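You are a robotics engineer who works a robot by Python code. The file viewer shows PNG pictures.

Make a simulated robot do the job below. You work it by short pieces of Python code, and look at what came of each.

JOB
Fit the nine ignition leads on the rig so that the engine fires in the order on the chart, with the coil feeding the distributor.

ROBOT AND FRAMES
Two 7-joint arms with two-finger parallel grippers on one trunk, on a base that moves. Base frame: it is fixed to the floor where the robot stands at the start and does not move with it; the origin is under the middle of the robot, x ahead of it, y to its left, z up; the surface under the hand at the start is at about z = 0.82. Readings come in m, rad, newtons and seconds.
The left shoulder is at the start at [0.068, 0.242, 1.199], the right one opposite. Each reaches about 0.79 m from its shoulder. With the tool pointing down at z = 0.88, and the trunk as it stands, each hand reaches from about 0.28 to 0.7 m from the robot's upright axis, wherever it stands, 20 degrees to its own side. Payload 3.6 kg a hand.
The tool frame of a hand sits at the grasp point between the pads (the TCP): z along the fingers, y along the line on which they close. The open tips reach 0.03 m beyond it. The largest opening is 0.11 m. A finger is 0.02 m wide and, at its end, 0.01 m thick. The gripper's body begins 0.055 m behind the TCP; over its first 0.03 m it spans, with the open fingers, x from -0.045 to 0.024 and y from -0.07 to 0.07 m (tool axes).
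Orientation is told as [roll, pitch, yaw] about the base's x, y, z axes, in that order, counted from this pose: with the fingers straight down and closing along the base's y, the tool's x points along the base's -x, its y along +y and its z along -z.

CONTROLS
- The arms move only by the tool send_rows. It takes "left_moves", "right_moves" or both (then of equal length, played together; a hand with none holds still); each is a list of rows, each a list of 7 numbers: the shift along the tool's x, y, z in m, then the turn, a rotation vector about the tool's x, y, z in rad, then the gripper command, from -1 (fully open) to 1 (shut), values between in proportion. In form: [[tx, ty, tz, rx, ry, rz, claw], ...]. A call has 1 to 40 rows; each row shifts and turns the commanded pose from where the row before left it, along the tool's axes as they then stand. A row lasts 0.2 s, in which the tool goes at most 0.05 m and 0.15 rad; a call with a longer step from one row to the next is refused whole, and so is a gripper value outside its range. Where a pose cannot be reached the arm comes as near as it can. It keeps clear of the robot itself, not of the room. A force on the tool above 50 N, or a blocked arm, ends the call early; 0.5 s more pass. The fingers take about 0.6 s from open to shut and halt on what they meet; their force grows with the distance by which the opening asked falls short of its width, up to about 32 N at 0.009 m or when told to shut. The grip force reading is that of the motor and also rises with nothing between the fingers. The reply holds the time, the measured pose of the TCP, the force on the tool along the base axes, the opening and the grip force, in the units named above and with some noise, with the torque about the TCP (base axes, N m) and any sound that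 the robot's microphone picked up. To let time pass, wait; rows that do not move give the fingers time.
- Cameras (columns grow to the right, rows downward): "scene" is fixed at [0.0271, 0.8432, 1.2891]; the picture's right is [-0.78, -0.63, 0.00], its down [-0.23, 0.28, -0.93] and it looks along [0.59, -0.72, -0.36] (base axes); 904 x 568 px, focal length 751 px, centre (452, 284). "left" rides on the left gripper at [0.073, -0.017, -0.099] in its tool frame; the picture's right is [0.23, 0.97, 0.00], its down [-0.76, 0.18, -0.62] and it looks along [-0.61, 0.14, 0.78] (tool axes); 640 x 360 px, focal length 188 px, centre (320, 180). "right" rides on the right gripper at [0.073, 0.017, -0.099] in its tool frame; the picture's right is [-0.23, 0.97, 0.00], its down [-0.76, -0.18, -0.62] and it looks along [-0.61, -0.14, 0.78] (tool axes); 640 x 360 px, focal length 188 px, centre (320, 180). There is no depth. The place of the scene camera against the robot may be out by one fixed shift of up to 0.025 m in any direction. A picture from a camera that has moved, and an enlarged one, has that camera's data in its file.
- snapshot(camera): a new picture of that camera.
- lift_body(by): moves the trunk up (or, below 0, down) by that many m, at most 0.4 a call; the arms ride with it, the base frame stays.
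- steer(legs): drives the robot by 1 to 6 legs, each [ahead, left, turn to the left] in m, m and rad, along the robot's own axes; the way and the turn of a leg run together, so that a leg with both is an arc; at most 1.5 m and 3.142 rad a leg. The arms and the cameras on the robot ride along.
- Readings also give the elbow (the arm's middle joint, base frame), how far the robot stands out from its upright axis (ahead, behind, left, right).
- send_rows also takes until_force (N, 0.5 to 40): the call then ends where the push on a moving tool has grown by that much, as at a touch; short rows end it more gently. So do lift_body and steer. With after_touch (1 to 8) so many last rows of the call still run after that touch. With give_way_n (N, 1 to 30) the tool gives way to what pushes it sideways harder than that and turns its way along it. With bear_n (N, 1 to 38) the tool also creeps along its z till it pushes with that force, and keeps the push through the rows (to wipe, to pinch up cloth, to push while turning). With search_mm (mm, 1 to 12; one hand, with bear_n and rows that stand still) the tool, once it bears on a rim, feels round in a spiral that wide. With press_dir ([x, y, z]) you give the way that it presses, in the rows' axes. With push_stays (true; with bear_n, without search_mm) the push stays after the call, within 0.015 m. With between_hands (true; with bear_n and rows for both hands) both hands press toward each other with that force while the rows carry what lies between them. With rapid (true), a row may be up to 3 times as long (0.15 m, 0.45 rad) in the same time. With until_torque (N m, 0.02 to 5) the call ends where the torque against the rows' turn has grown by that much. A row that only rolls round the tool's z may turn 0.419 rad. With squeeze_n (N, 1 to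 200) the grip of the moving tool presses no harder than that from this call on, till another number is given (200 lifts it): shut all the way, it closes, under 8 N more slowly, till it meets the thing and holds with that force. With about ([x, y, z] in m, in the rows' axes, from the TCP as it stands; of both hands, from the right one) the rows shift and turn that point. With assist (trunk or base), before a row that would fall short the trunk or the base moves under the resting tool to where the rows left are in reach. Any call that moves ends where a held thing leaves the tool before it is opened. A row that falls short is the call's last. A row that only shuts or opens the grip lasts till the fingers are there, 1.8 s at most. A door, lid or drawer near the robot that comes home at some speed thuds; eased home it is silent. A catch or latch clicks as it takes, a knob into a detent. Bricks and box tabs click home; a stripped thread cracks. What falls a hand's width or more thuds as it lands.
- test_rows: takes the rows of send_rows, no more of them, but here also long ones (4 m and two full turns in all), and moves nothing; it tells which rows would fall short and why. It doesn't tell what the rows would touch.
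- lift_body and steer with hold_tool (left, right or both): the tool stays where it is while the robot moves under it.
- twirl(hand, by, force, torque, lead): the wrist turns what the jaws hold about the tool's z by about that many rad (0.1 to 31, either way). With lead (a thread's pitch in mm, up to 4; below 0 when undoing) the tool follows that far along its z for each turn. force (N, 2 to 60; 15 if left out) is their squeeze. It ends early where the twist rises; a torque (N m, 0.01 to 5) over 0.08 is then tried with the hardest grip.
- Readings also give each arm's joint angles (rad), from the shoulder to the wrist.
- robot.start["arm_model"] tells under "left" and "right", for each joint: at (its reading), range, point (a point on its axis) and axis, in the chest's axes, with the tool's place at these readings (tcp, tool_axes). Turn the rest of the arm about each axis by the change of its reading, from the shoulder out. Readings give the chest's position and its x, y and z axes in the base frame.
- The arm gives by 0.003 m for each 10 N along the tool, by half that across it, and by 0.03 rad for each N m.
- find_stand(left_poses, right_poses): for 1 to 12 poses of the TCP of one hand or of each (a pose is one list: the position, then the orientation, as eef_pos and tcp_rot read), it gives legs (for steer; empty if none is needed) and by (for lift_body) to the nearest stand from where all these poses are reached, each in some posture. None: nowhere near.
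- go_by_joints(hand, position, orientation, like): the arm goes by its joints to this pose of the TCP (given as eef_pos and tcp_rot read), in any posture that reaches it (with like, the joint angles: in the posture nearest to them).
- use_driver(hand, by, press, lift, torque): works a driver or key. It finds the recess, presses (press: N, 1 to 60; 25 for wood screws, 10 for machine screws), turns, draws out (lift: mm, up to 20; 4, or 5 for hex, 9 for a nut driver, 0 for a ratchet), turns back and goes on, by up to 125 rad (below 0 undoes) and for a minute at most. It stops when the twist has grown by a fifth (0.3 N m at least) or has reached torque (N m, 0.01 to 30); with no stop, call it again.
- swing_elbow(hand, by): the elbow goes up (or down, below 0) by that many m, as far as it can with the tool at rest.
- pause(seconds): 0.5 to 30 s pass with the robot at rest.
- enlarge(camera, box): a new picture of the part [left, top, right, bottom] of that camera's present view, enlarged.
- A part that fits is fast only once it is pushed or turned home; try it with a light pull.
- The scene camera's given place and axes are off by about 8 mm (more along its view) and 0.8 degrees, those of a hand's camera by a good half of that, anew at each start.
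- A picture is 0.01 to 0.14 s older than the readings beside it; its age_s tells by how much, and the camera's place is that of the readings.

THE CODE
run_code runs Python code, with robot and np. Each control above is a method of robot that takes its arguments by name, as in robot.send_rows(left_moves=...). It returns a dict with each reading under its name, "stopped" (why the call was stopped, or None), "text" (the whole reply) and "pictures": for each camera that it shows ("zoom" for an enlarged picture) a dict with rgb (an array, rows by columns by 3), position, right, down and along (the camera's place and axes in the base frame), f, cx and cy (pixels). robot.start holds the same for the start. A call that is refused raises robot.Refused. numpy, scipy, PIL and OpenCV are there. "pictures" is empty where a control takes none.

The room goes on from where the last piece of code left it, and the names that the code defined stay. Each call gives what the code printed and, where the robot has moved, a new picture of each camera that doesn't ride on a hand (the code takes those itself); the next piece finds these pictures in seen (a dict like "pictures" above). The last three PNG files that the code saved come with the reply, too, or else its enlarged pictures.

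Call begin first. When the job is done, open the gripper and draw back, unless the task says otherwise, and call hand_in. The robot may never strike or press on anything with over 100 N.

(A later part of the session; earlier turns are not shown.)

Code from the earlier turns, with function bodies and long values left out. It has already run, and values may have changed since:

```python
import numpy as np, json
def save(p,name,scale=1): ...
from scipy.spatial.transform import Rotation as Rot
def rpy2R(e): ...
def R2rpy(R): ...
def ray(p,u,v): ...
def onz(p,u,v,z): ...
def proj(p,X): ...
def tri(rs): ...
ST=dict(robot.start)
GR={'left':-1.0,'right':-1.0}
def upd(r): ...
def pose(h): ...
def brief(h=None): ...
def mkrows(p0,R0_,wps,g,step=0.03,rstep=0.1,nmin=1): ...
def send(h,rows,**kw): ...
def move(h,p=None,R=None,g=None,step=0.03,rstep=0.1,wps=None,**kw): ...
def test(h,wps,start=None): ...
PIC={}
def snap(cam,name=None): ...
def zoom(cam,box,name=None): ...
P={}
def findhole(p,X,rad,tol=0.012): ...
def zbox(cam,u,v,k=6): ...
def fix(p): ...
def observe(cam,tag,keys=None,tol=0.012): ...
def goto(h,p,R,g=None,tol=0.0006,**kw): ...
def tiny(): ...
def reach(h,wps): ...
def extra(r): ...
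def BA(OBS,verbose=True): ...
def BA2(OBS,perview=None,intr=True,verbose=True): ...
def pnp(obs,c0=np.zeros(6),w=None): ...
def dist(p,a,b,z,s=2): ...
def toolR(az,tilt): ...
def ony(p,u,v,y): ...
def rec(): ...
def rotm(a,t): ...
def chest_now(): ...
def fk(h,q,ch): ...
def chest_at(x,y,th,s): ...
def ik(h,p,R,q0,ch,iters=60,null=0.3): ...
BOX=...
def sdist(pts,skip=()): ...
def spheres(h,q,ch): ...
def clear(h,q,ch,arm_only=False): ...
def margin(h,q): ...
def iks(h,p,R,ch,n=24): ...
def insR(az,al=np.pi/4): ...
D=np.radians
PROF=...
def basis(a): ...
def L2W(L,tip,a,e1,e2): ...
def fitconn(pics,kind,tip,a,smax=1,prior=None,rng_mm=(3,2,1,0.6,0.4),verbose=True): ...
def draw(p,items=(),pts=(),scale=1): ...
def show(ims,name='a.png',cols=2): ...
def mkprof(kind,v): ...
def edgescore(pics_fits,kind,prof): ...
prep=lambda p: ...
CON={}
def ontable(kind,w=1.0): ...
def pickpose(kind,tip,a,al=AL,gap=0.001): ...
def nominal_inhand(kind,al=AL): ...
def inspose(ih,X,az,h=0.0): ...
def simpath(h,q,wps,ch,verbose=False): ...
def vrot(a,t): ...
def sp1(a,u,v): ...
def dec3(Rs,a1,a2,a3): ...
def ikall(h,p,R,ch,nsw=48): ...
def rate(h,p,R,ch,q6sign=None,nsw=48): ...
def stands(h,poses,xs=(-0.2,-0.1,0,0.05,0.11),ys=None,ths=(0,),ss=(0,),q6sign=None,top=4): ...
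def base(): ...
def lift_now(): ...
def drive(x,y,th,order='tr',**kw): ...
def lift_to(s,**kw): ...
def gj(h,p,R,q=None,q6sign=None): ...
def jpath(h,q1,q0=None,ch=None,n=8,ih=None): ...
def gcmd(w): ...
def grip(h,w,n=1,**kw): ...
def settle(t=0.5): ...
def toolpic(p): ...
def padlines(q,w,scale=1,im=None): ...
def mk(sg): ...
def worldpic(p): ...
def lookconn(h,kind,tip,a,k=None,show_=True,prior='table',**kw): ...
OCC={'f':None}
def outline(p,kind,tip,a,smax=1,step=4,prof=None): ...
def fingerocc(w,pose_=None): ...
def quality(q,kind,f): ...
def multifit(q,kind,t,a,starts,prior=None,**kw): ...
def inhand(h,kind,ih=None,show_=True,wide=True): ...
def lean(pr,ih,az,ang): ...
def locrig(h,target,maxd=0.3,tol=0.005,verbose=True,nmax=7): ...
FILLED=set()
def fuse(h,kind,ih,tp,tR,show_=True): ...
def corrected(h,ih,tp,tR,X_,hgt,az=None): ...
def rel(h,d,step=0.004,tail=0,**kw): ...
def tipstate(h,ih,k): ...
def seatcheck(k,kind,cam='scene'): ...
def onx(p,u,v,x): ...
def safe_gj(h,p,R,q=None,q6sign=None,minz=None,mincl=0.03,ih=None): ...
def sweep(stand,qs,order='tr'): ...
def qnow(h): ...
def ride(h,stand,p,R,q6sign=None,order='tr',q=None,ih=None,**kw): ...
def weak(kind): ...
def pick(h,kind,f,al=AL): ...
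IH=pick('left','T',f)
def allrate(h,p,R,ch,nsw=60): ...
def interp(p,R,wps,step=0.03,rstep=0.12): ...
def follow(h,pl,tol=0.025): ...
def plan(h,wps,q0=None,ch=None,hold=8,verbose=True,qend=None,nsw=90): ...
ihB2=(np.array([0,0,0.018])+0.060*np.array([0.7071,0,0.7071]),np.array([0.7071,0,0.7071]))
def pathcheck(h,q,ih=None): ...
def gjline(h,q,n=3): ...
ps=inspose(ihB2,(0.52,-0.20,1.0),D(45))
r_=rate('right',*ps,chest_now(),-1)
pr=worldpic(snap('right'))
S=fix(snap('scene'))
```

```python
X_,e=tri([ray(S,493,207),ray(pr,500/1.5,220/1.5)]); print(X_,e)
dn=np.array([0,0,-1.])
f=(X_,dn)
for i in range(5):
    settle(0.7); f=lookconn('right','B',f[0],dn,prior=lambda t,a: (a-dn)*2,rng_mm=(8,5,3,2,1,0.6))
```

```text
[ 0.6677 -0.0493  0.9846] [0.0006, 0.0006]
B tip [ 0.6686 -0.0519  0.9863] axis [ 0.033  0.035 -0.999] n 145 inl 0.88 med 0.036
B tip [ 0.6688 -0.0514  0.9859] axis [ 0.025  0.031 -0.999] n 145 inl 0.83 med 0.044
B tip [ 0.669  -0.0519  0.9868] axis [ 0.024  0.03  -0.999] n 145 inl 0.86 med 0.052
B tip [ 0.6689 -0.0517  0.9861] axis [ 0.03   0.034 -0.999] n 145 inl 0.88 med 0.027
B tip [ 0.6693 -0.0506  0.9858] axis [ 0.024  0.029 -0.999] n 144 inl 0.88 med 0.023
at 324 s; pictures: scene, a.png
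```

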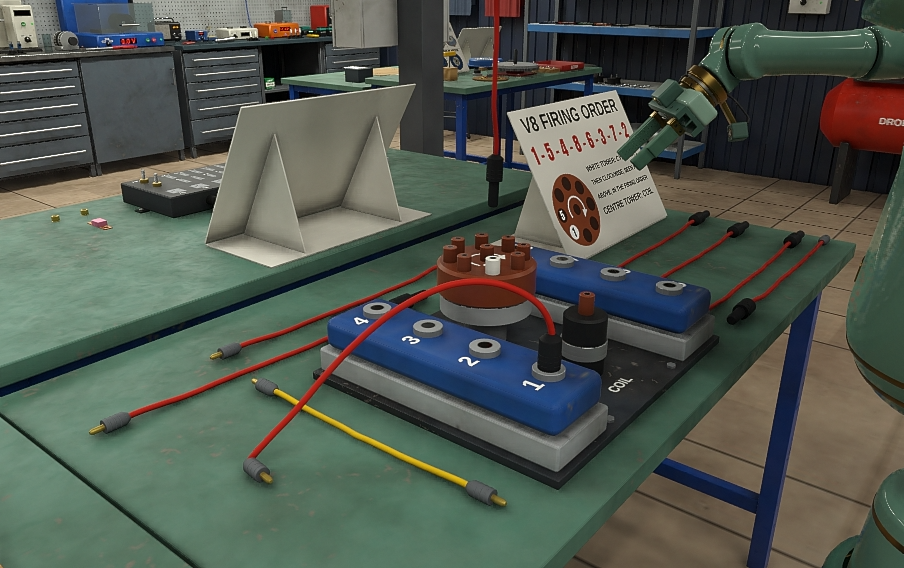

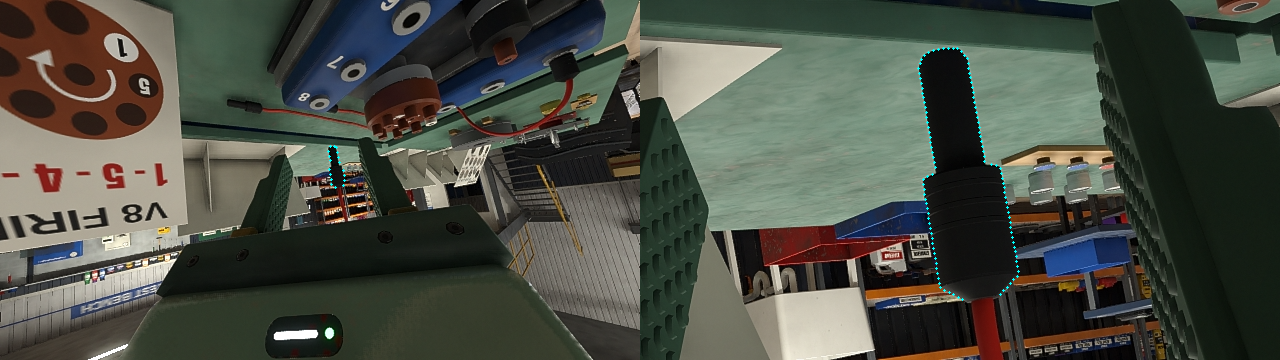

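```python
def graspose(f,ih,az):
    """tool pose that holds connector f=(tip,axis) as ih, tool pointing toward azimuth az"""
    p_,R=inspose(ih,f[0],az); a=np.array(f[1]); rv=np.cross([0,0,-1.],a); n=np.linalg.norm(rv)
    if n>1e-6: R=Rot.from_rotvec(rv/n*np.arctan2(n,-a[2])).as_matrix()@R
    return np.array(f[0])-R@ih[0],R
def airgrab(h,kind,f,ih,az,back=0.05):
    u=np.array([np.cos(az),np.sin(az),0]); pg,Rg=graspose(f,ih,az)
    if not reach(h,[(pg-back*u,Rg),(pg,Rg)]): return None
    move(h,pg-back*u,Rg,step=0.02); settle(1)
    OCC['f']=fingerocc(ST[h+'_width'],pose(h))
    try: f2=lookconn(h,kind,*f,prior=lambda t,a: (a-f[1])*2,rng_mm=(5,3,2,1,0.6))
    finally: OCC['f']=None
    if np.linalg.norm(f2[0]-f[0])>0.012 or quality(PIC['last'],kind,f2)<0.45: print('not as expected',quality(PIC['last'],kind,f2)); return None
    pg,Rg=graspose(f2,ih,az); move(h,pg,Rg,step=0.012); settle()
    grip(h,2*PROF[kind][1][0][1]+0.008); grip(h,0.0); settle(); print('width',ST[h+'_width'])
    return inhand(h,kind,ih)
IHR=airgrab('right','B',f,ihB2,D(45)); brief()
```

```text
B tip [ 0.671  -0.0531  0.9848] axis [ 0.031  0.03  -0.999] n 151 inl 0.66 med 0.087
width 0.0233
B tip [0.0428 0.0004 0.0615] axis [0.711 0.    0.703] n 103 inl 0.95 med 0.022
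  quality 1.0
  in-hand angle 45.4 grasp pt [0.0016 0.0004 0.0207]
left t 338.6 p [0.601  0.0662 1.4014] rpy [ 0.223 -0.711 -0.522] F [-0.4, -0.9, -0.7] w 0.0145 gf 31.9 q [1.972, 0.316, -1.272, 1.314, 1.826, -1.868, 1.15] stop None
right t 338.6 p [ 0.6587 -0.0632  1.0584] rpy [-0.003 -0.829  0.785] F [-0.3, 0.4, -0.1] w 0.0233 gf 32.6 q [1.222, 0.351, -1.192, 1.154, 1.454, -0.916, 0.119] stop None
at 340 s; pictures: scene, a.png
```

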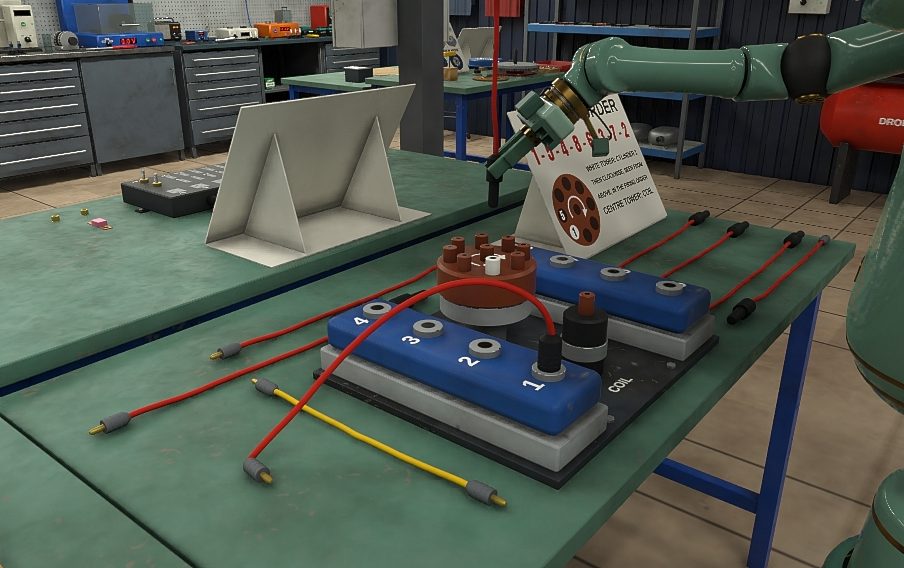

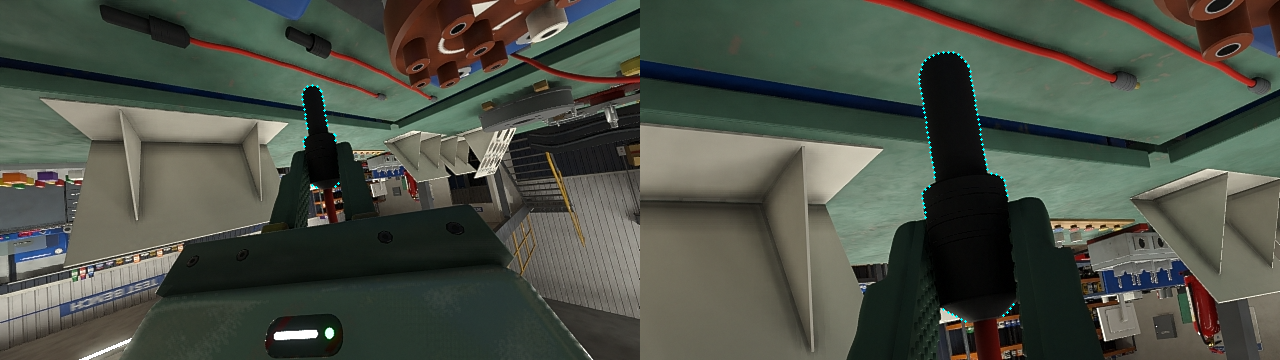

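```python
def align(h,kind,ih,k,hs,scene=True):
    for i,hh in enumerate(hs):
        (tp,tR),ks=locrig(h,k)
        e=(tp+tR@ih[0]-P[k])*1000; print('tip-hole',e.round(1),'axis',(tR@ih[1]).round(3))
        if k not in ks and len(ks)<2: print('target not seen'); show([PIC['hole']]); return False
        if scene and i==0:
            try: fuse(h,kind,ih,tp,tR)
            except Exception as ex: print('fuse failed',ex)
        move(h,*corrected(h,ih,tp,tR,P[k],hh),step=0.005); settle()
    return True
ps=inspose(IH,(0.63,0.13,1.15),D(-20))
if reach('left',[ps]): move('left',*ps,step=0.02)
ps=inspose(IHR,P['w8'],D(45),0.028)
if reach('right',[ps]): move('right',*ps,step=0.015); settle()
align('right','B',IHR,'w8',[0.014]); show([PIC['fuse'],PIC['hole']]); brief()
```

```text
w8 score 0.39 r 1.018 res 0.009 off [0.0013 0.0026 0.    ] True
  locrig ['w8', 't3', 't6', 't7', 't8', 'tc', 't2'] d [ 0.8 -0.6 -2.2 -1.5 -0.3 -2.9] maxres 0.4
tip-hole [ 0.5 -1.3 25.9] axis [ 0.003  0.005 -1.   ]
  fuse: slide 0.18 mm, left over [0.07 0.13] J [-0.87  0.49] quality 0.82
left t 354.8 p [0.6097 0.1394 1.1966] rpy [ 0.013 -0.781 -0.362] F [0.2, -0.4, -0.1] w 0.0145 gf 32.1 q [1.492, 0.672, -1.272, 1.714, 1.379, -1.408, 1.127] stop None
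right t 354.8 p [ 0.6377 -0.0947  1.0043] rpy [ 0.004 -0.798  0.781] F [0.4, -0.4, -0.5] w 0.0233 gf 32.3 q [1.121, 0.426, -1.197, 1.203, 1.424, -0.857, 0.068] stop None
at 355 s; pictures: scene, a.png
```

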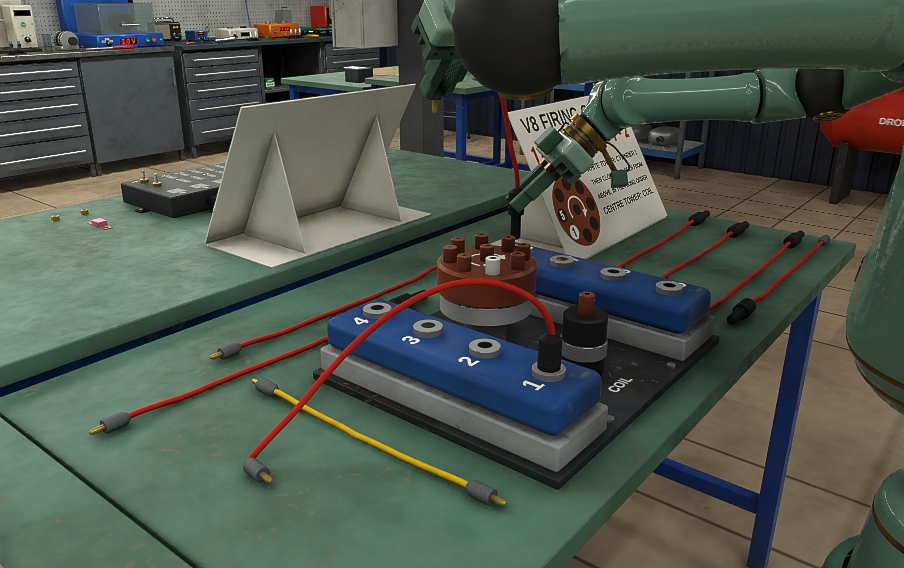

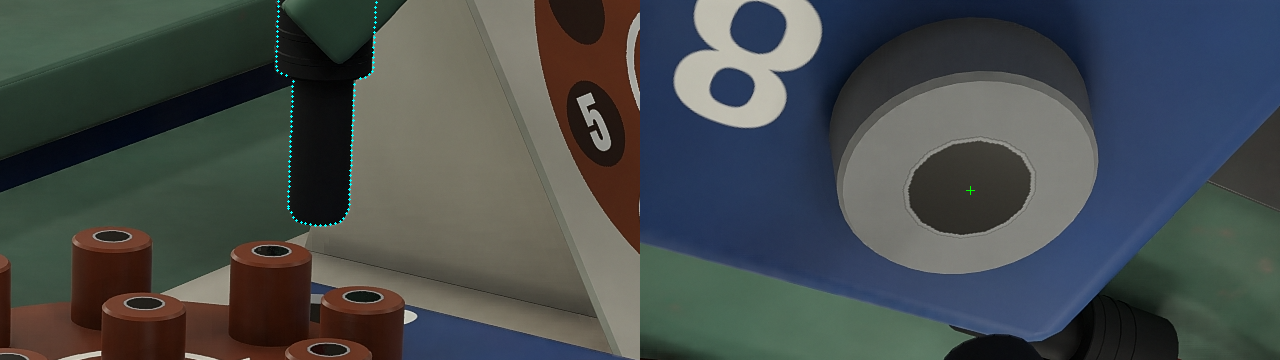

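```python
def depth(h,ih,k):
    p0,Rc=pose(h); return P[k][2]-(p0+Rc@ih[0])[2]
def fz(h): return ST[h+'_contact_force'][2]
def seat(h,kind,ih,k,h0,fmax=26):
    full=PROF[kind][0][-1][0]; snapd=False
    r=rel(h,[0,0,-(h0+(0.008 if kind=='B' else 0.005))],step=0.002,until_force=5); tipstate(h,ih,k)
    if r['stopped'] and depth(h,ih,k)<0.003:
        print('on the rim'); return False
    for i in range(20):
        d=depth(h,ih,k); st=0.008 if full-d>0.012 else 0.003
        r=rel(h,[0,0,-st],step=0.002 if st>0.004 else 0.0015,until_force=float(np.clip(fmax-max(fz(h),0),5,20)))
        snapd=snapd or 'snap' in r['text'] or 'click' in r['text']; tipstate(h,ih,k)
        if (snapd and fz(h)>17) or fz(h)>fmax or (r['stopped'] and snapd): break
        if r['stopped'] and not snapd and depth(h,ih,k)-d<0.001: break
    print('snap',snapd); return snapd
def unload(h,ih,k,pull=True):
    for i in range(8):
        if fz(h)<(-2.0 if pull else 1.5): break
        rel(h,[0,0,float(np.clip((fz(h)+(3.5 if pull else 0))*0.0003,0.0008,0.005))],step=0.003,tail=2)
    tipstate(h,ih,k)
    if pull: rel(h,[0,0,-0.0012],tail=1)
def release(h,kind,k,back=0.05):
    grip(h,0.040 if kind=='B' else 0.024); p0,Rc=pose(h); rel(h,-back*Rc[:,2],step=0.01); FILLED.add(k)
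rel('left',[0,-0.01,-0.05],step=0.02)
if align('right','B',IHR,'w8',[0.005],scene=False):
    if seat('right','B',IHR,'w8',0.005): unload('right',IHR,'w8')
show([draw(snap('right'))])
```

```text
w8 score 0.4 r 1.01 res 0.009 off [0.0014 0.0015 0.    ] True
  locrig ['w8', 't3', 't6', 't7'] d [-0.5 -0.8 -0.8 -0.3  0.2 -1.5] maxres 0.3
tip-hole [ 0.4  1.  14.8] axis [ 0.002  0.006 -1.   ]
  >> stopped in row 6 (right hand): the force on the tool changed by as much as was asked; the commanded pose now lies on the row's line, as far along as the tool got
tip-hole [-0.3 -1.9  0.4] F [0.1, 0.3, 0.0] T [0.06, 0.01, 0.02] w 0.0233
on the rim
at 364 s; pictures: scene, a.png
```

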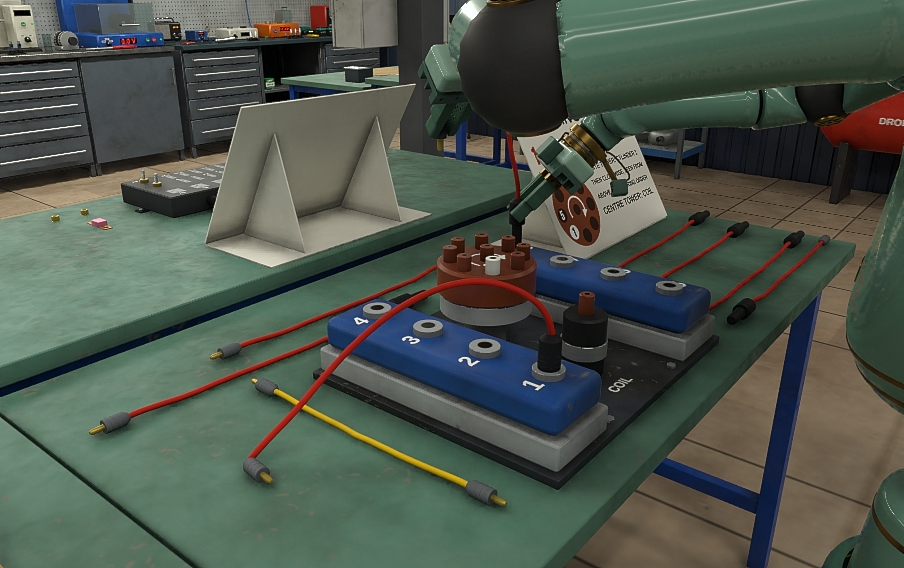

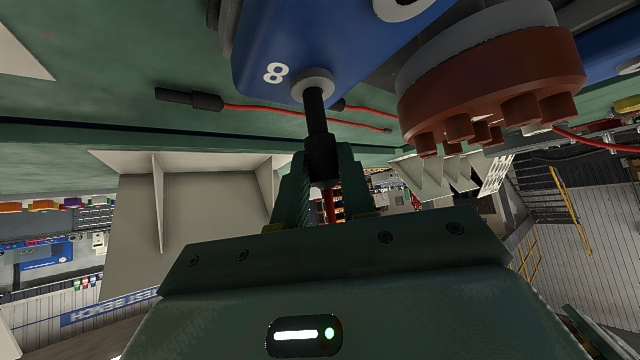

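```python
pr=worldpic(snap('right')); im1=draw(worldpic(zoom('right',zbox('right',*proj(pr,P['w8'])))))
def search(h,n=10,mm=4):
    p0,Rc=pose(h); r=upd(robot.send_rows(**{h+'_moves':[[0,0,0,0,0,0,GR[h]]]*3},bear_n=n,search_mm=mm,press_dir=[float(x) for x in Rc.T@dn])); extra(r); return r
t0=ST['time_s']; r=search('right',9,4); tipstate('right',IHR,'w8'); print(ST['time_s']-t0)
pr=worldpic(snap('right')); show([im1,draw(worldpic(zoom('right',zbox('right',*proj(pr,P['w8'])))))])
```

```text
>> the right tool went since the first touch: [-0.0005, -0.0001, -0.007]
  >> stopped in row 3 (right hand): it sank and bears again, or is held from two sides; the commanded pose is now the measured one
tip-hole [ -0.3   0.3 -21.1] F [-0.9, 1.1, 2.4] T [0.04, 0.0, -0.03] w 0.0233
4.600000000000023
at 369 s; pictures: scene, a.png
```

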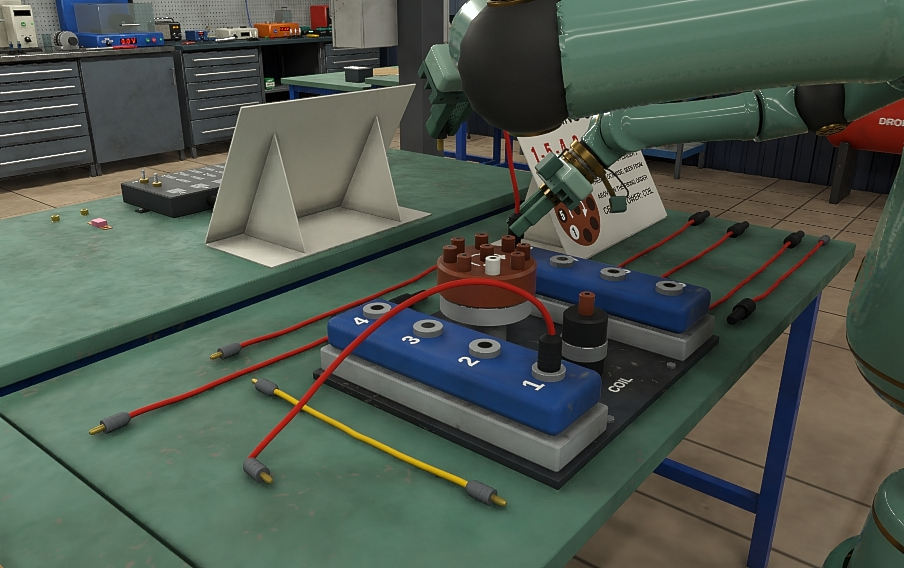

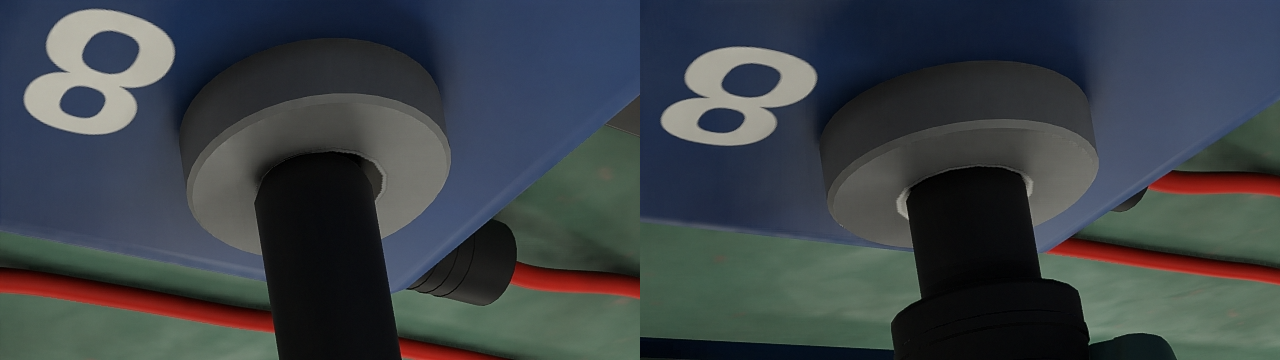

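```python
def push(h,kind,ih,k,fmax=27):
    full=PROF[kind][0][-1][0]; snapd=False
    for i in range(20):
        d=depth(h,ih,k); st=0.008 if full-d>0.012 else 0.003
        r=rel(h,[0,0,-st],step=0.002 if st>0.004 else 0.0015,until_force=float(np.clip(fmax-max(fz(h),0),5,22)))
        snapd=snapd or 'heard: snap' in r['text']; print('   d',round(depth(h,ih,k)*1000,1),'F',ST[h+'_contact_force'])
        if (snapd and fz(h)>17) or fz(h)>fmax or (r['stopped'] and snapd): break
        if r['stopped'] and not snapd and depth(h,ih,k)-d<0.001: break
    print('snap',snapd); return snapd
def seat(h,kind,ih,k,h0):
    r=rel(h,[0,0,-(h0+(0.008 if kind=='B' else 0.005))],step=0.002,until_force=5); tipstate(h,ih,k)
    if (r['stopped'] or fz(h)>3) and depth(h,ih,k)<0.003:
        print('on the rim'); r=search(h,8,4); tipstate(h,ih,k)
        if depth(h,ih,k)<0.003: return False
    return push(h,kind,ih,k)
if push('right','B',IHR,'w8'):
    unload('right',IHR,'w8'); release('right','B','w8'); rel('right',[-0.04,-0.06,0.04],step=0.02); settle()
    show([seatcheck('w8','B','right'),draw(snap('right'))])
```

```text
d 22.9 F [-2.3, -1.7, 15.0]
   d 33.6 F [-1.7, -0.5, 11.0]
   d 36.3 F [-2.0, -1.1, 10.8]
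  >> heard: snap
   d 37.9 F [-2.3, 0.8, 10.2]
   d 38.1 F [-1.9, -1.5, 17.9]
snap True
tip-hole [  1.1  -0.3 -38.7] F [-2.5, -0.2, -3.2] T [-0.08, 0.24, 0.0] w 0.0233
w8 gap mm 2.09 quality 1.0
at 394 s; pictures: scene, a.png
```

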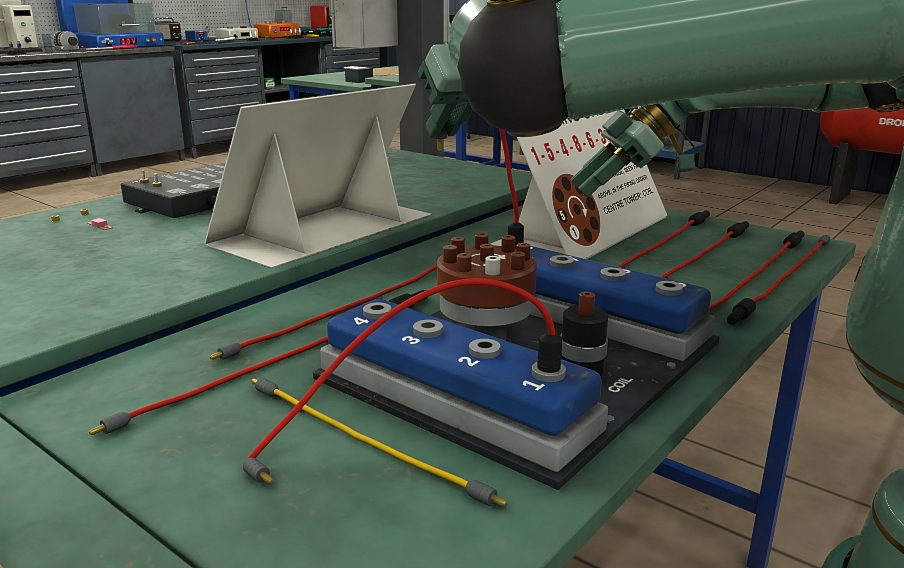

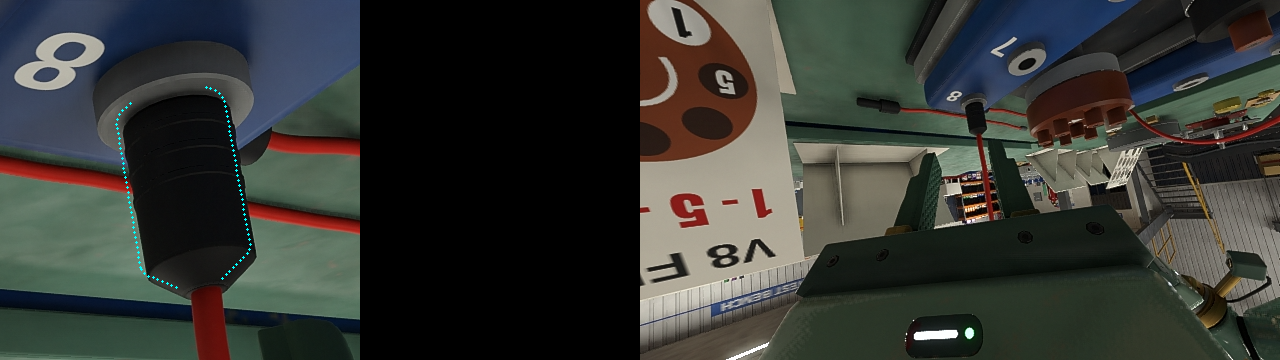

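```python
def seatcheck(k,kind,cam='scene',tpR=None):
    lp=PROF[kind][0][-1][0]; tip=P[k]-[0,0,lp]; a=np.array([0,0,-1.])
    if cam=='scene': q=fix(zoom(cam,zbox(cam,*proj(S,P[k]+[0,0,0.015]))))
    else:
        if tpR is None: tpR=locrig(cam,k,maxd=0.4,verbose=False)[0]
        p=snap(cam); p['pose']=tpR; p=worldpic(p); q=zoom(cam,zbox(cam,*proj(p,P[k]+[0,0,0.015]))); q['pose']=tpR; q=worldpic(q)
    OCC['f']=lambda p_,X_: X_[:,2]<P[k][2]-0.0003
    try:
        f=fitconn([q],kind,tip,a,prior=lambda t,a_: np.r_[(a_-a)*3,(t-tip)[:2]*1000*0.3],rng_mm=(1.5,1,0.6),verbose=False)
        print(k,cam,'gap mm',round((f[0]-tip)[2]*1000,2),'quality',round(quality(q,kind,f),2)); im=draw(q,[(kind,tip,a)])
    finally: OCC['f']=None
    return im[104:464,272:632] if cam=='scene' else im[:,140:500]
ims=[seatcheck('w8','B','right'),seatcheck('w8','B')]
rel('right',[-0.08,-0.08,0.04],step=0.03)
ps=inspose(IH,P['t8'],D(-20),0.022); print(simpath('left',qnow('left'),[ps],chest_now(),True))
if reach('left',[ps]): move('left',*ps,step=0.015); settle()
IH2=inhand('left','T',IH,show_=False); OCC['f']=None
show(ims+[draw(PIC['ih'],[('T',*IH2)])],cols=3)
```

```text
w8 right gap mm 0.97 quality 1.0
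w8 scene gap mm 0.66 quality 0.69
    [ 1.22  0.48 -1.36  1.52  0.95 -1.15  1.17] 0.0 0.84 (0.075, 'arch1')
(array([ 1.219 ,  0.4761, -1.3649,  1.5208,  0.9483, -1.1524,  1.1708]), 0.0, 0.84, (0.075, 'arch1'))
T tip [0.0183 0.     0.0479] axis [0.731 0.002 0.682] n 69 inl 0.94 med 0.035
  quality 1.0
  in-hand angle 47.0 grasp pt [-0.0051 -0.      0.0261]
at 401 s; pictures: scene, a.png
```

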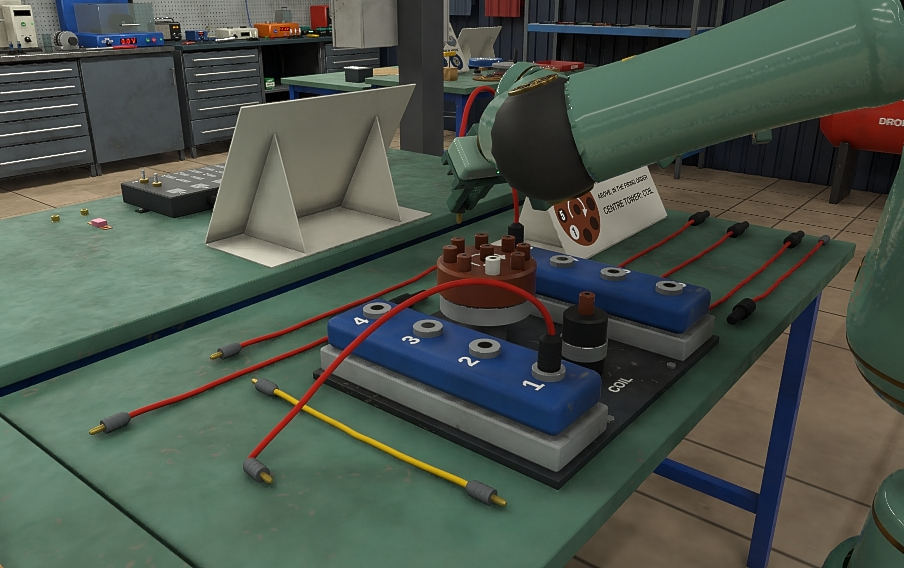

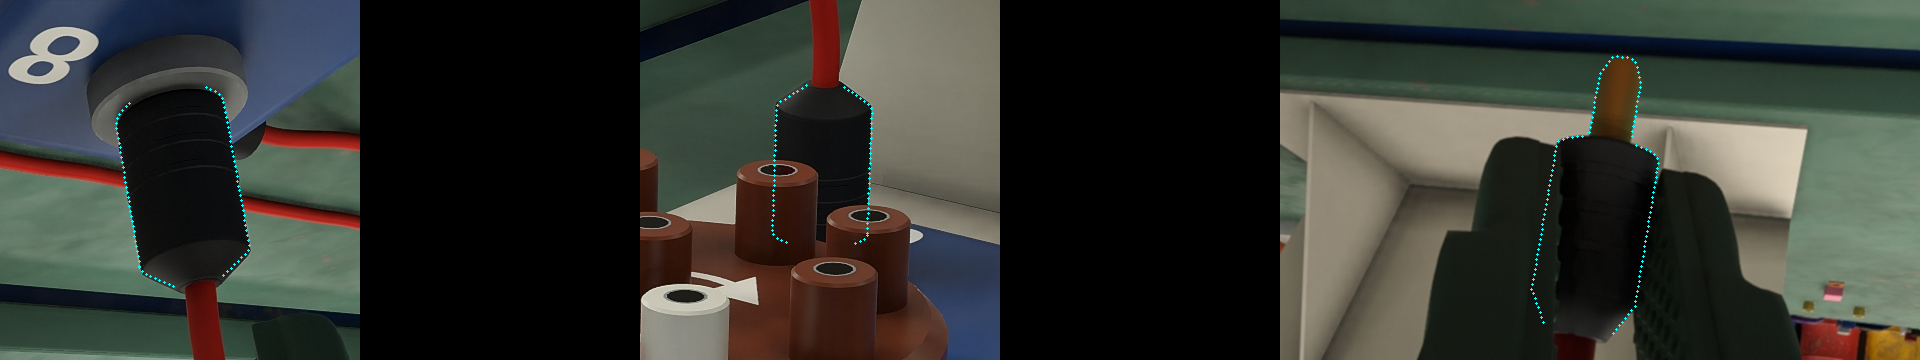

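```python
IH=IH2
(tp,tR),ks=locrig('left','t8'); print('tip-hole',((tp+tR@IH[0]-P['t8'])*1000).round(1))
IH=fuse('left','T',IH,tp,tR); print(IH)
align('left','T',IH,'t8',[0.010,0.006]); 
(tp,tR),ks=locrig('left','t8'); print('tip-hole',((tp+tR@IH[0]-P['t8'])*1000).round(1),(tR@IH[1])); fuse('left','T',IH,tp,tR)
show([PIC['fuse'],PIC['hole']])
```

```text
t8 score 0.22 r 0.992 res 0.012 off [0.0003 0.0004 0.    ] True
  locrig ['t8', 't6', 't4', 'tc', 't5', 't3', 'w4'] d [-0.2 -0.1  0.1 -3.2  2.1 -1.8] maxres 0.2
tip-hole [-1.6  1.  22.4]
  fuse: slide -0.67 mm, left over [0.06 0.18] J [-0.58  0.2 ] quality 0.55
(array([ 0.0186, -0.    ,  0.0473]), array([0.7309, 0.002 , 0.6824]))
    t8 score 0.22 r 0.992 res 0.013 off [0.0003 0.0004 0.    ] True
  locrig ['t8', 't6', 't4', 'tc', 't5', 't3', 'w4'] d [-0.2 -0.1  0.1 -3.2  2.1 -1.8] maxres 0.2
tip-hole [-2.2  1.1 22.7] axis [-0.032  0.023 -0.999]
  fuse: slide 0.07 mm, left over [0.08 0.23] J [-0.58  0.2 ] quality 0.56
    t8 score 0.15 r 0.951 res 0.204 off [ 0.0118 -0.006   0.    ] False
  locrig ['t4', 'tc', 't5', 't3', 'w4'] d [ 0.2 -0.7  0.5 -0.8  1.6  1. ] maxres 0.3
tip-hole [-0.   0.1 10.1] axis [ 0.001 -0.007 -1.   ]
    t8 score 0.15 r 0.858 res 0.213 off [ 0.0089 -0.0067  0.    ] False
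  locrig ['t4', 'tc', 't5', 't3', 'w4'] d [-0.8  1.   0.6 -1.6  2.3  0.3] maxres 0.3
tip-hole [ 1.1 -0.5  6.4] [ 0.0015  0.005  -1.    ]
  fuse: slide -0.12 mm, left over [0.02 0.08] J [-0.59  0.15] quality 0.58
at 403 s; pictures: scene, a.png
```

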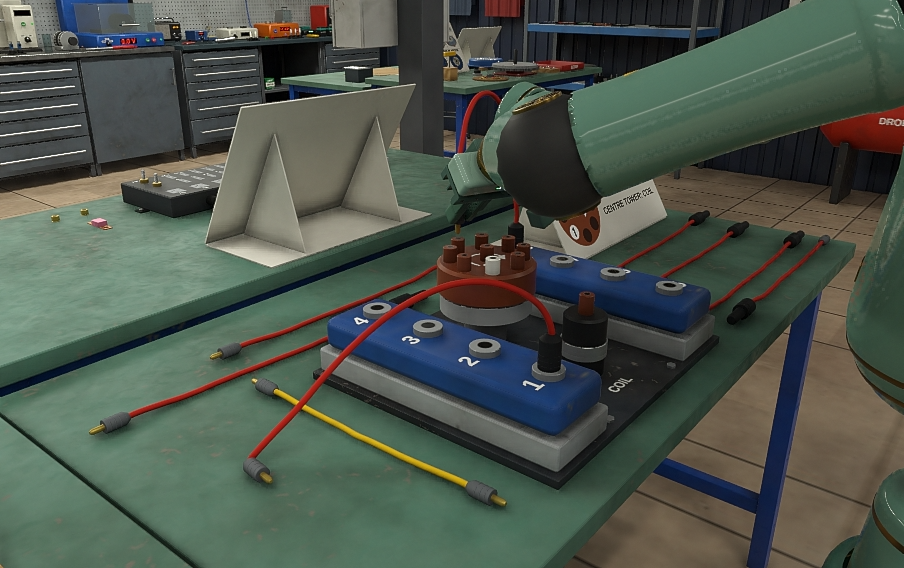

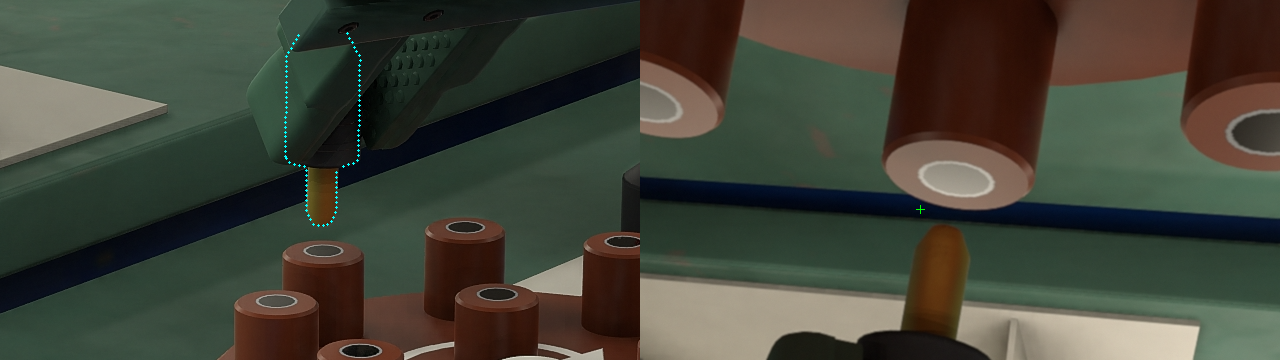

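```python
def push(h,kind,ih,k,fmax=28,fend=21):
    full=PROF[kind][0][-1][0]; snapd=False
    for i in range(20):
        d=depth(h,ih,k); st=0.008 if full-d>0.012 else 0.003
        r=rel(h,[0,0,-st],step=0.002 if st>0.004 else 0.0015,until_force=float(np.clip(fmax-max(fz(h),0),5,22)))
        snapd=snapd or 'heard: snap' in r['text'] or 'heard: click' in r['text']; print('   d',round(depth(h,ih,k)*1000,1),'F',ST[h+'_contact_force'])
        if (snapd and fz(h)>fend) or fz(h)>fmax or (r['stopped'] and snapd): break
        if r['stopped'] and not snapd and depth(h,ih,k)-d<0.001: break
        if depth(h,ih,k)>full+0.003: print('deeper than the seat: slip?'); break
    print('snap',snapd); return snapd
rel('left',[-0.0008,0.0003,-0.002],step=0.002)
r=rel('left',[0,0,-0.010],step=0.002,until_force=5); tipstate('left',IH,'t8')
ok=False
if depth('left',IH,'t8')>0.003: ok=push('left','T',IH,'t8',fmax=22,fend=16)
show([draw(zoom('scene',zbox('scene',*proj(S,P['t8']+[0,0,0.01]))))[104:464,132:772],draw(zoom('left',[260,100,400,180]))])
```

```text
tip-hole [-1.4  0.  -3.4] F [-0.1, 1.9, 2.1] T [0.02, -0.08, 0.02] w 0.0145
   d 9.6 F [0.5, 0.8, 7.6]
   d 11.0 F [1.1, 0.6, 9.7]
   d 11.5 F [-0.4, 1.7, 13.6]
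  >> heard: snap
   d 16.2 F [0.8, 0.9, 12.9]
   d 16.3 F [1.9, 1.7, 17.9]
snap True
at 409 s; pictures: scene, a.png
```

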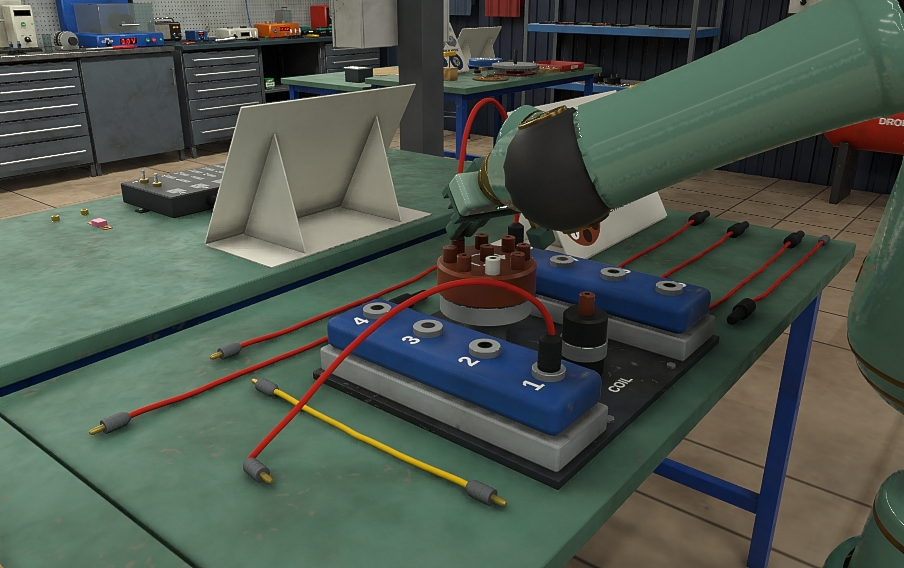

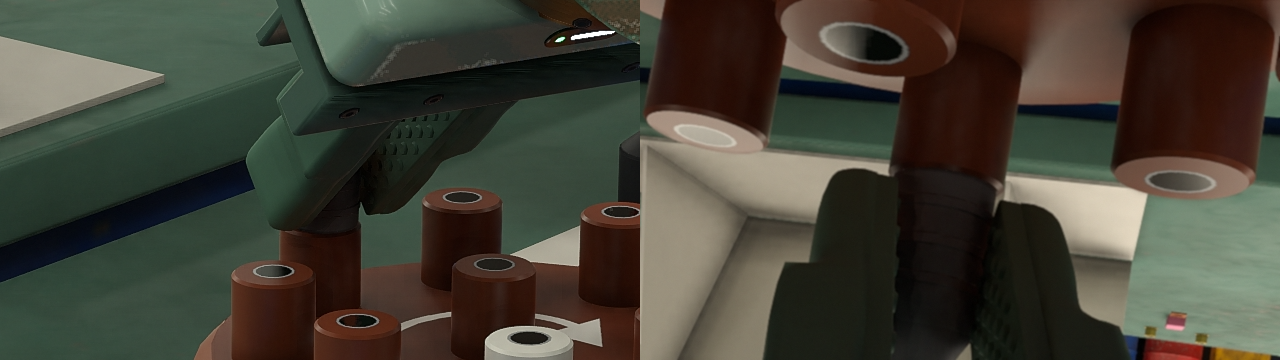

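```python
unload('left',IH,'t8'); release('left','T','t8'); rel('left',[-0.07,0.08,0.10],step=0.02)
ims=[seatcheck('t8','T')]
def repress(h,kind,k,az,ih,fend=23):
    lp=PROF[kind][0][-1][0]; f=(P[k]-[0,0,lp],dn); pg,Rg=graspose(f,ih,az); u=Rg[:,2]
    if not reach(h,[(pg-0.05*u,Rg),(pg,Rg)]): return
    move(h,pg-0.05*u,Rg,step=0.02); settle()
    (tp,tR),ks=locrig(h,k,maxd=0.4); p0,_=pose(h)
    move(h,pg+(p0-tp),Rg,step=0.01); settle(); grip(h,0.0); settle(); tipstate(h,ih,k)
    for i in range(8):
        r=rel(h,[0,0,-0.003],step=0.0015,until_force=15); tipstate(h,ih,k)
        if fz(h)>fend or r['stopped']: break
    unload(h,ih,k,pull=False); release(h,kind,k)
ihp=(np.array([0,0,0.018])+0.062*np.array([0.7071,0,0.7071]),ihB2[1])
repress('right','B','w8',D(45),ihp); rel('right',[-0.04,-0.06,0.04],step=0.02); settle()
ims+=[seatcheck('w8','B','right'),seatcheck('w8','B')]; show(ims,cols=3)
```

```text
tip-hole [  0.5   0.9 -15.1] F [-0.7, -0.2, -4.8] T [0.02, 0.13, 0.0] w 0.0145
t8 scene gap mm 0.08 quality 0.9
  locrig ['w7'] d [-0.4 -0.7 -1.2 -0.3 -0.1  0.2] maxres 0.0
tip-hole [  1.6   1.6 -40.6] F [0.0, -1.5, -0.5] T [-0.05, -0.02, -0.03] w 0.0233
tip-hole [  1.4   1.5 -40.6] F [-1.0, -1.8, 4.5] T [-0.04, 0.0, 0.01] w 0.0233
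tip-hole [  2.6   2.  -40.6] F [-2.0, -1.3, 11.6] T [-0.08, -0.01, -0.01] w 0.0233
tip-hole [  2.5   2.1 -41.1] F [-1.5, -1.3, 15.8] T [-0.09, 0.03, 0.01] w 0.0233
tip-hole [  2.5   1.2 -39.5] F [-5.1, -1.7, 21.4] T [-0.11, 0.08, -0.01] w 0.0233
tip-hole [  2.6   1.3 -39.5] F [-5.2, -2.2, 28.0] T [-0.14, 0.12, 0.06] w 0.0233
tip-hole [  2.4   1.3 -39.5] F [-2.1, 0.7, 0.9] T [0.03, 0.0, -0.02] w 0.0233
w8 right gap mm 0.2 quality 0.99
w8 scene gap mm -0.05 quality 0.68
at 436 s; pictures: scene, a.png
```

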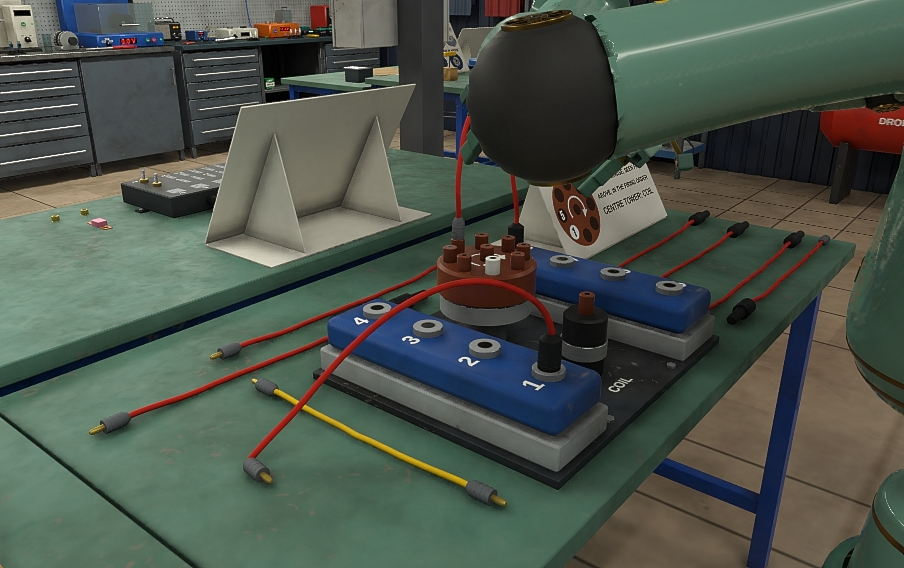

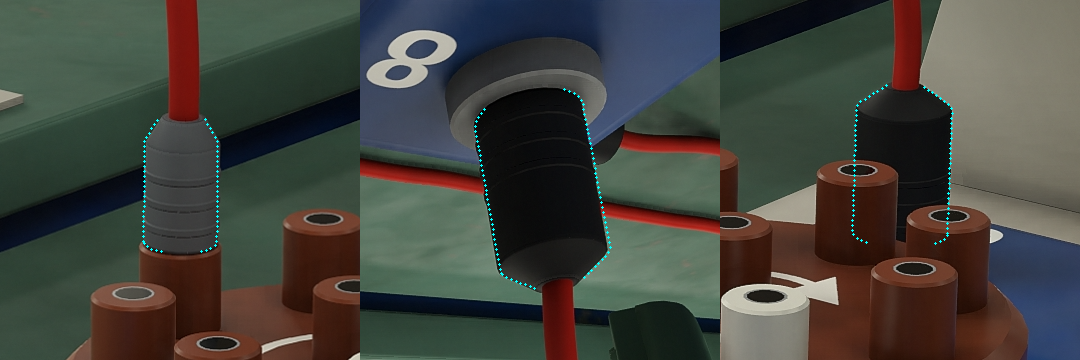

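```python
BOX['A8']=((0.62,-0.10,0.8),(0.67,0.085,1.19))
rel('right',[-0.12,-0.12,0.10],step=0.03); brief()
pp,Rp=pickpose('T',*CON['cT'])
stands('left',[(pp,Rp),(pp+[0,0.05,0.25],Rp)],xs=(0.09,0.11),ys=np.arange(0.0,0.31,0.05),ths=(-25,-35,-45,-55),ss=(-0.02,-0.05),q6sign=-1,top=8)
tiny()
```

```text
left t 437.4 p [0.514  0.1739 1.1348] rpy [ 0.007 -0.822 -0.356] F [0.1, -0.6, -0.2] w 0.0236 gf 0.0 q [1.267, 0.951, -1.258, 2.168, 1.147, -1.374, 1.326] stop None
right t 437.4 p [ 0.4537 -0.2973  1.1249] rpy [ 0.004 -0.789  0.779] F [-1.0, -0.3, -0.5] w 0.0404 gf 0.0 q [1.002, 1.388, -1.012, 2.091, 1.817, -0.916, 0.059] stop None
0.65 (0.11, 0.05, -55, -0.05) (array([-0.4,  1.8, -0.3,  1.3,  1.9, -1.5, -0.2]), 0.73, 0.065) (array([ 0.9,  2. , -0.8,  1.4,  2.1, -2.4, -0.3]), 0.5, 0.093)
0.61 (0.11, 0.0, -55, -0.05) (array([ 0. ,  1.7, -0.8,  1.3,  1.8, -1.5, -0.4]), 0.84, 0.058) (array([ 1. ,  2. , -1. ,  1.3,  1.9, -2.3, -0.5]), 0.57, 0.087)
0.57 (0.11, 0.05, -55, -0.02) (array([ 1.5,  1.5, -2.1,  1.2,  1.7, -1.7, -0.2]), 0.46, 0.061) (array([ 0.8,  1.9, -0.9,  1.4,  2. , -2.3, -0.3]), 0.58, 0.117)
0.56 (0.09, 0.0, -55, -0.05) (array([-0.3,  1.7, -0.4,  1.1,  1.8, -1.5, -0.4]), 0.88, 0.053) (array([ 0.9,  1.9, -0.9,  1.2,  1.9, -2.2, -0.6]), 0.63, 0.085)
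0.53 (0.09, 0.05, -55, -0.02) (array([ 1.2,  1.5, -1.7,  1.1,  1.7, -1.7, -0.3]), 0.84, 0.049) (array([ 0.7,  1.9, -0.8,  1.3,  2. , -2.3, -0.4]), 0.61, 0.114)
0.52 (0.09, 0.0, -55, -0.02) (array([ 0.3,  1.5, -0.8,  1. ,  1.6, -1.6, -0.4]), 0.84, 0.049) (array([ 0.9,  1.9, -1. ,  1.2,  1.8, -2.2, -0.6]), 0.67, 0.108)
0.52 (0.09, 0.1, -55, -0.02) (array([ 1.5,  1.4, -2. ,  1.1,  1.8, -1.8, -0.2]), 0.55, 0.052) (array([ 0.2,  2. , -0.5,  1.3,  2.1, -2.1, -0.3]), 0.56, 0.139)
0.52 (0.09, 0.15, -55, -0.02) (array([ 1.5,  1.3, -2.1,  1.1,  1.9, -1.8, -0.1]), 0.48, 0.052) (array([ 0. ,  2. , -0.3,  1.3,  2.2, -2.1, -0.2]), 0.53, 0.144)
at 437 s; pictures: scene, z.png
```

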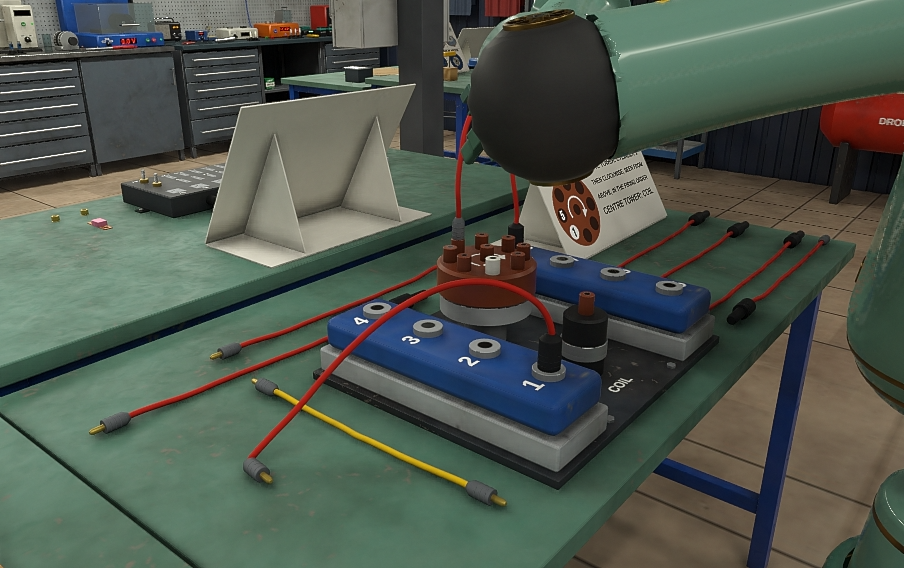

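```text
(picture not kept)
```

```python
def ride(h,stand,p,R,q6sign=None,order='tr',q=None,ih=None,minz=1.0,n=3):
    ch=chest_at(stand[0],stand[1],D(stand[2]),lift_now())
    if q is None:
        r=rate(h,p,R,ch,q6sign); q=r[1]; print('ride target',r[0],q.round(2),r[2:4])
    o='right' if h=='left' else 'left'
    sw=sweep(stand,{h:q,o:qnow(o)},order); pc=pathcheck(h,q,ih); print('sweep',sw,'path',pc)
    if min(sw.values())[0]<0.03 or pc[0]<minz or pc[1][0]<0.02 or pc[2]<0.03: print('refused by my check'); return False
    if not gjline(h,q,n): return False
    drive(*stand,order=order); return True
st=(0.108,0.10,-50)
if ride('left',st,pp+[0,0.02,0.26],Rp,-1):
    lift_to(-0.03); brief('left'); print(clear('left',qnow('left'),chest_now()))
    pl=plan('left',[(pp+[0,0,0.05],Rp)],hold=4)
tiny()
```

```text
ride target 0.68 [ 1.83  1.39 -2.01  1.26  1.97 -2.37 -0.01] (0.49, 0.136)
sweep {'left': (0.138, 'A8'), 'right': (0.123, 'A8')} path (1.06, (0.048, 'arch1'), 0.373)
base [ 0.1049  0.1024 -0.878 ] None
lift -0.03 None
left t 447.1 p [0.8389 0.3203 0.9723] rpy [ 0.006  0.782 -1.599] F [-0.6, -0.7, 0.6] w 0.0236 gf 0.1 q [1.244, 1.527, -1.246, 1.408, 1.944, -2.478, 0.063] stop None
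(0.051, 'arch1')
plan cost 7.0 min margin 0.43 clear (0.05, 'arch1') end [ 1.64  1.4  -1.91  1.29  1.84 -2.11 -0.04] 0.66
at 447 s; pictures: scene, z.png
```

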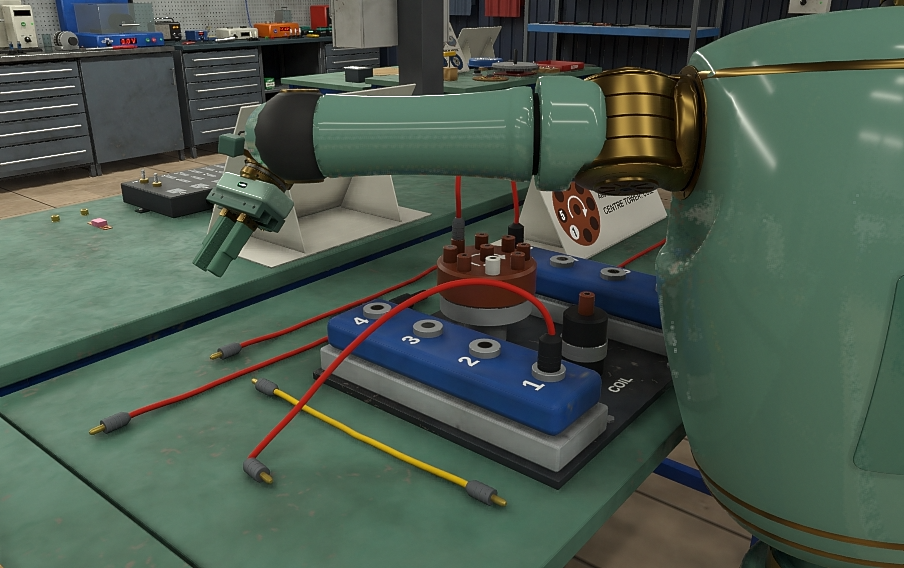

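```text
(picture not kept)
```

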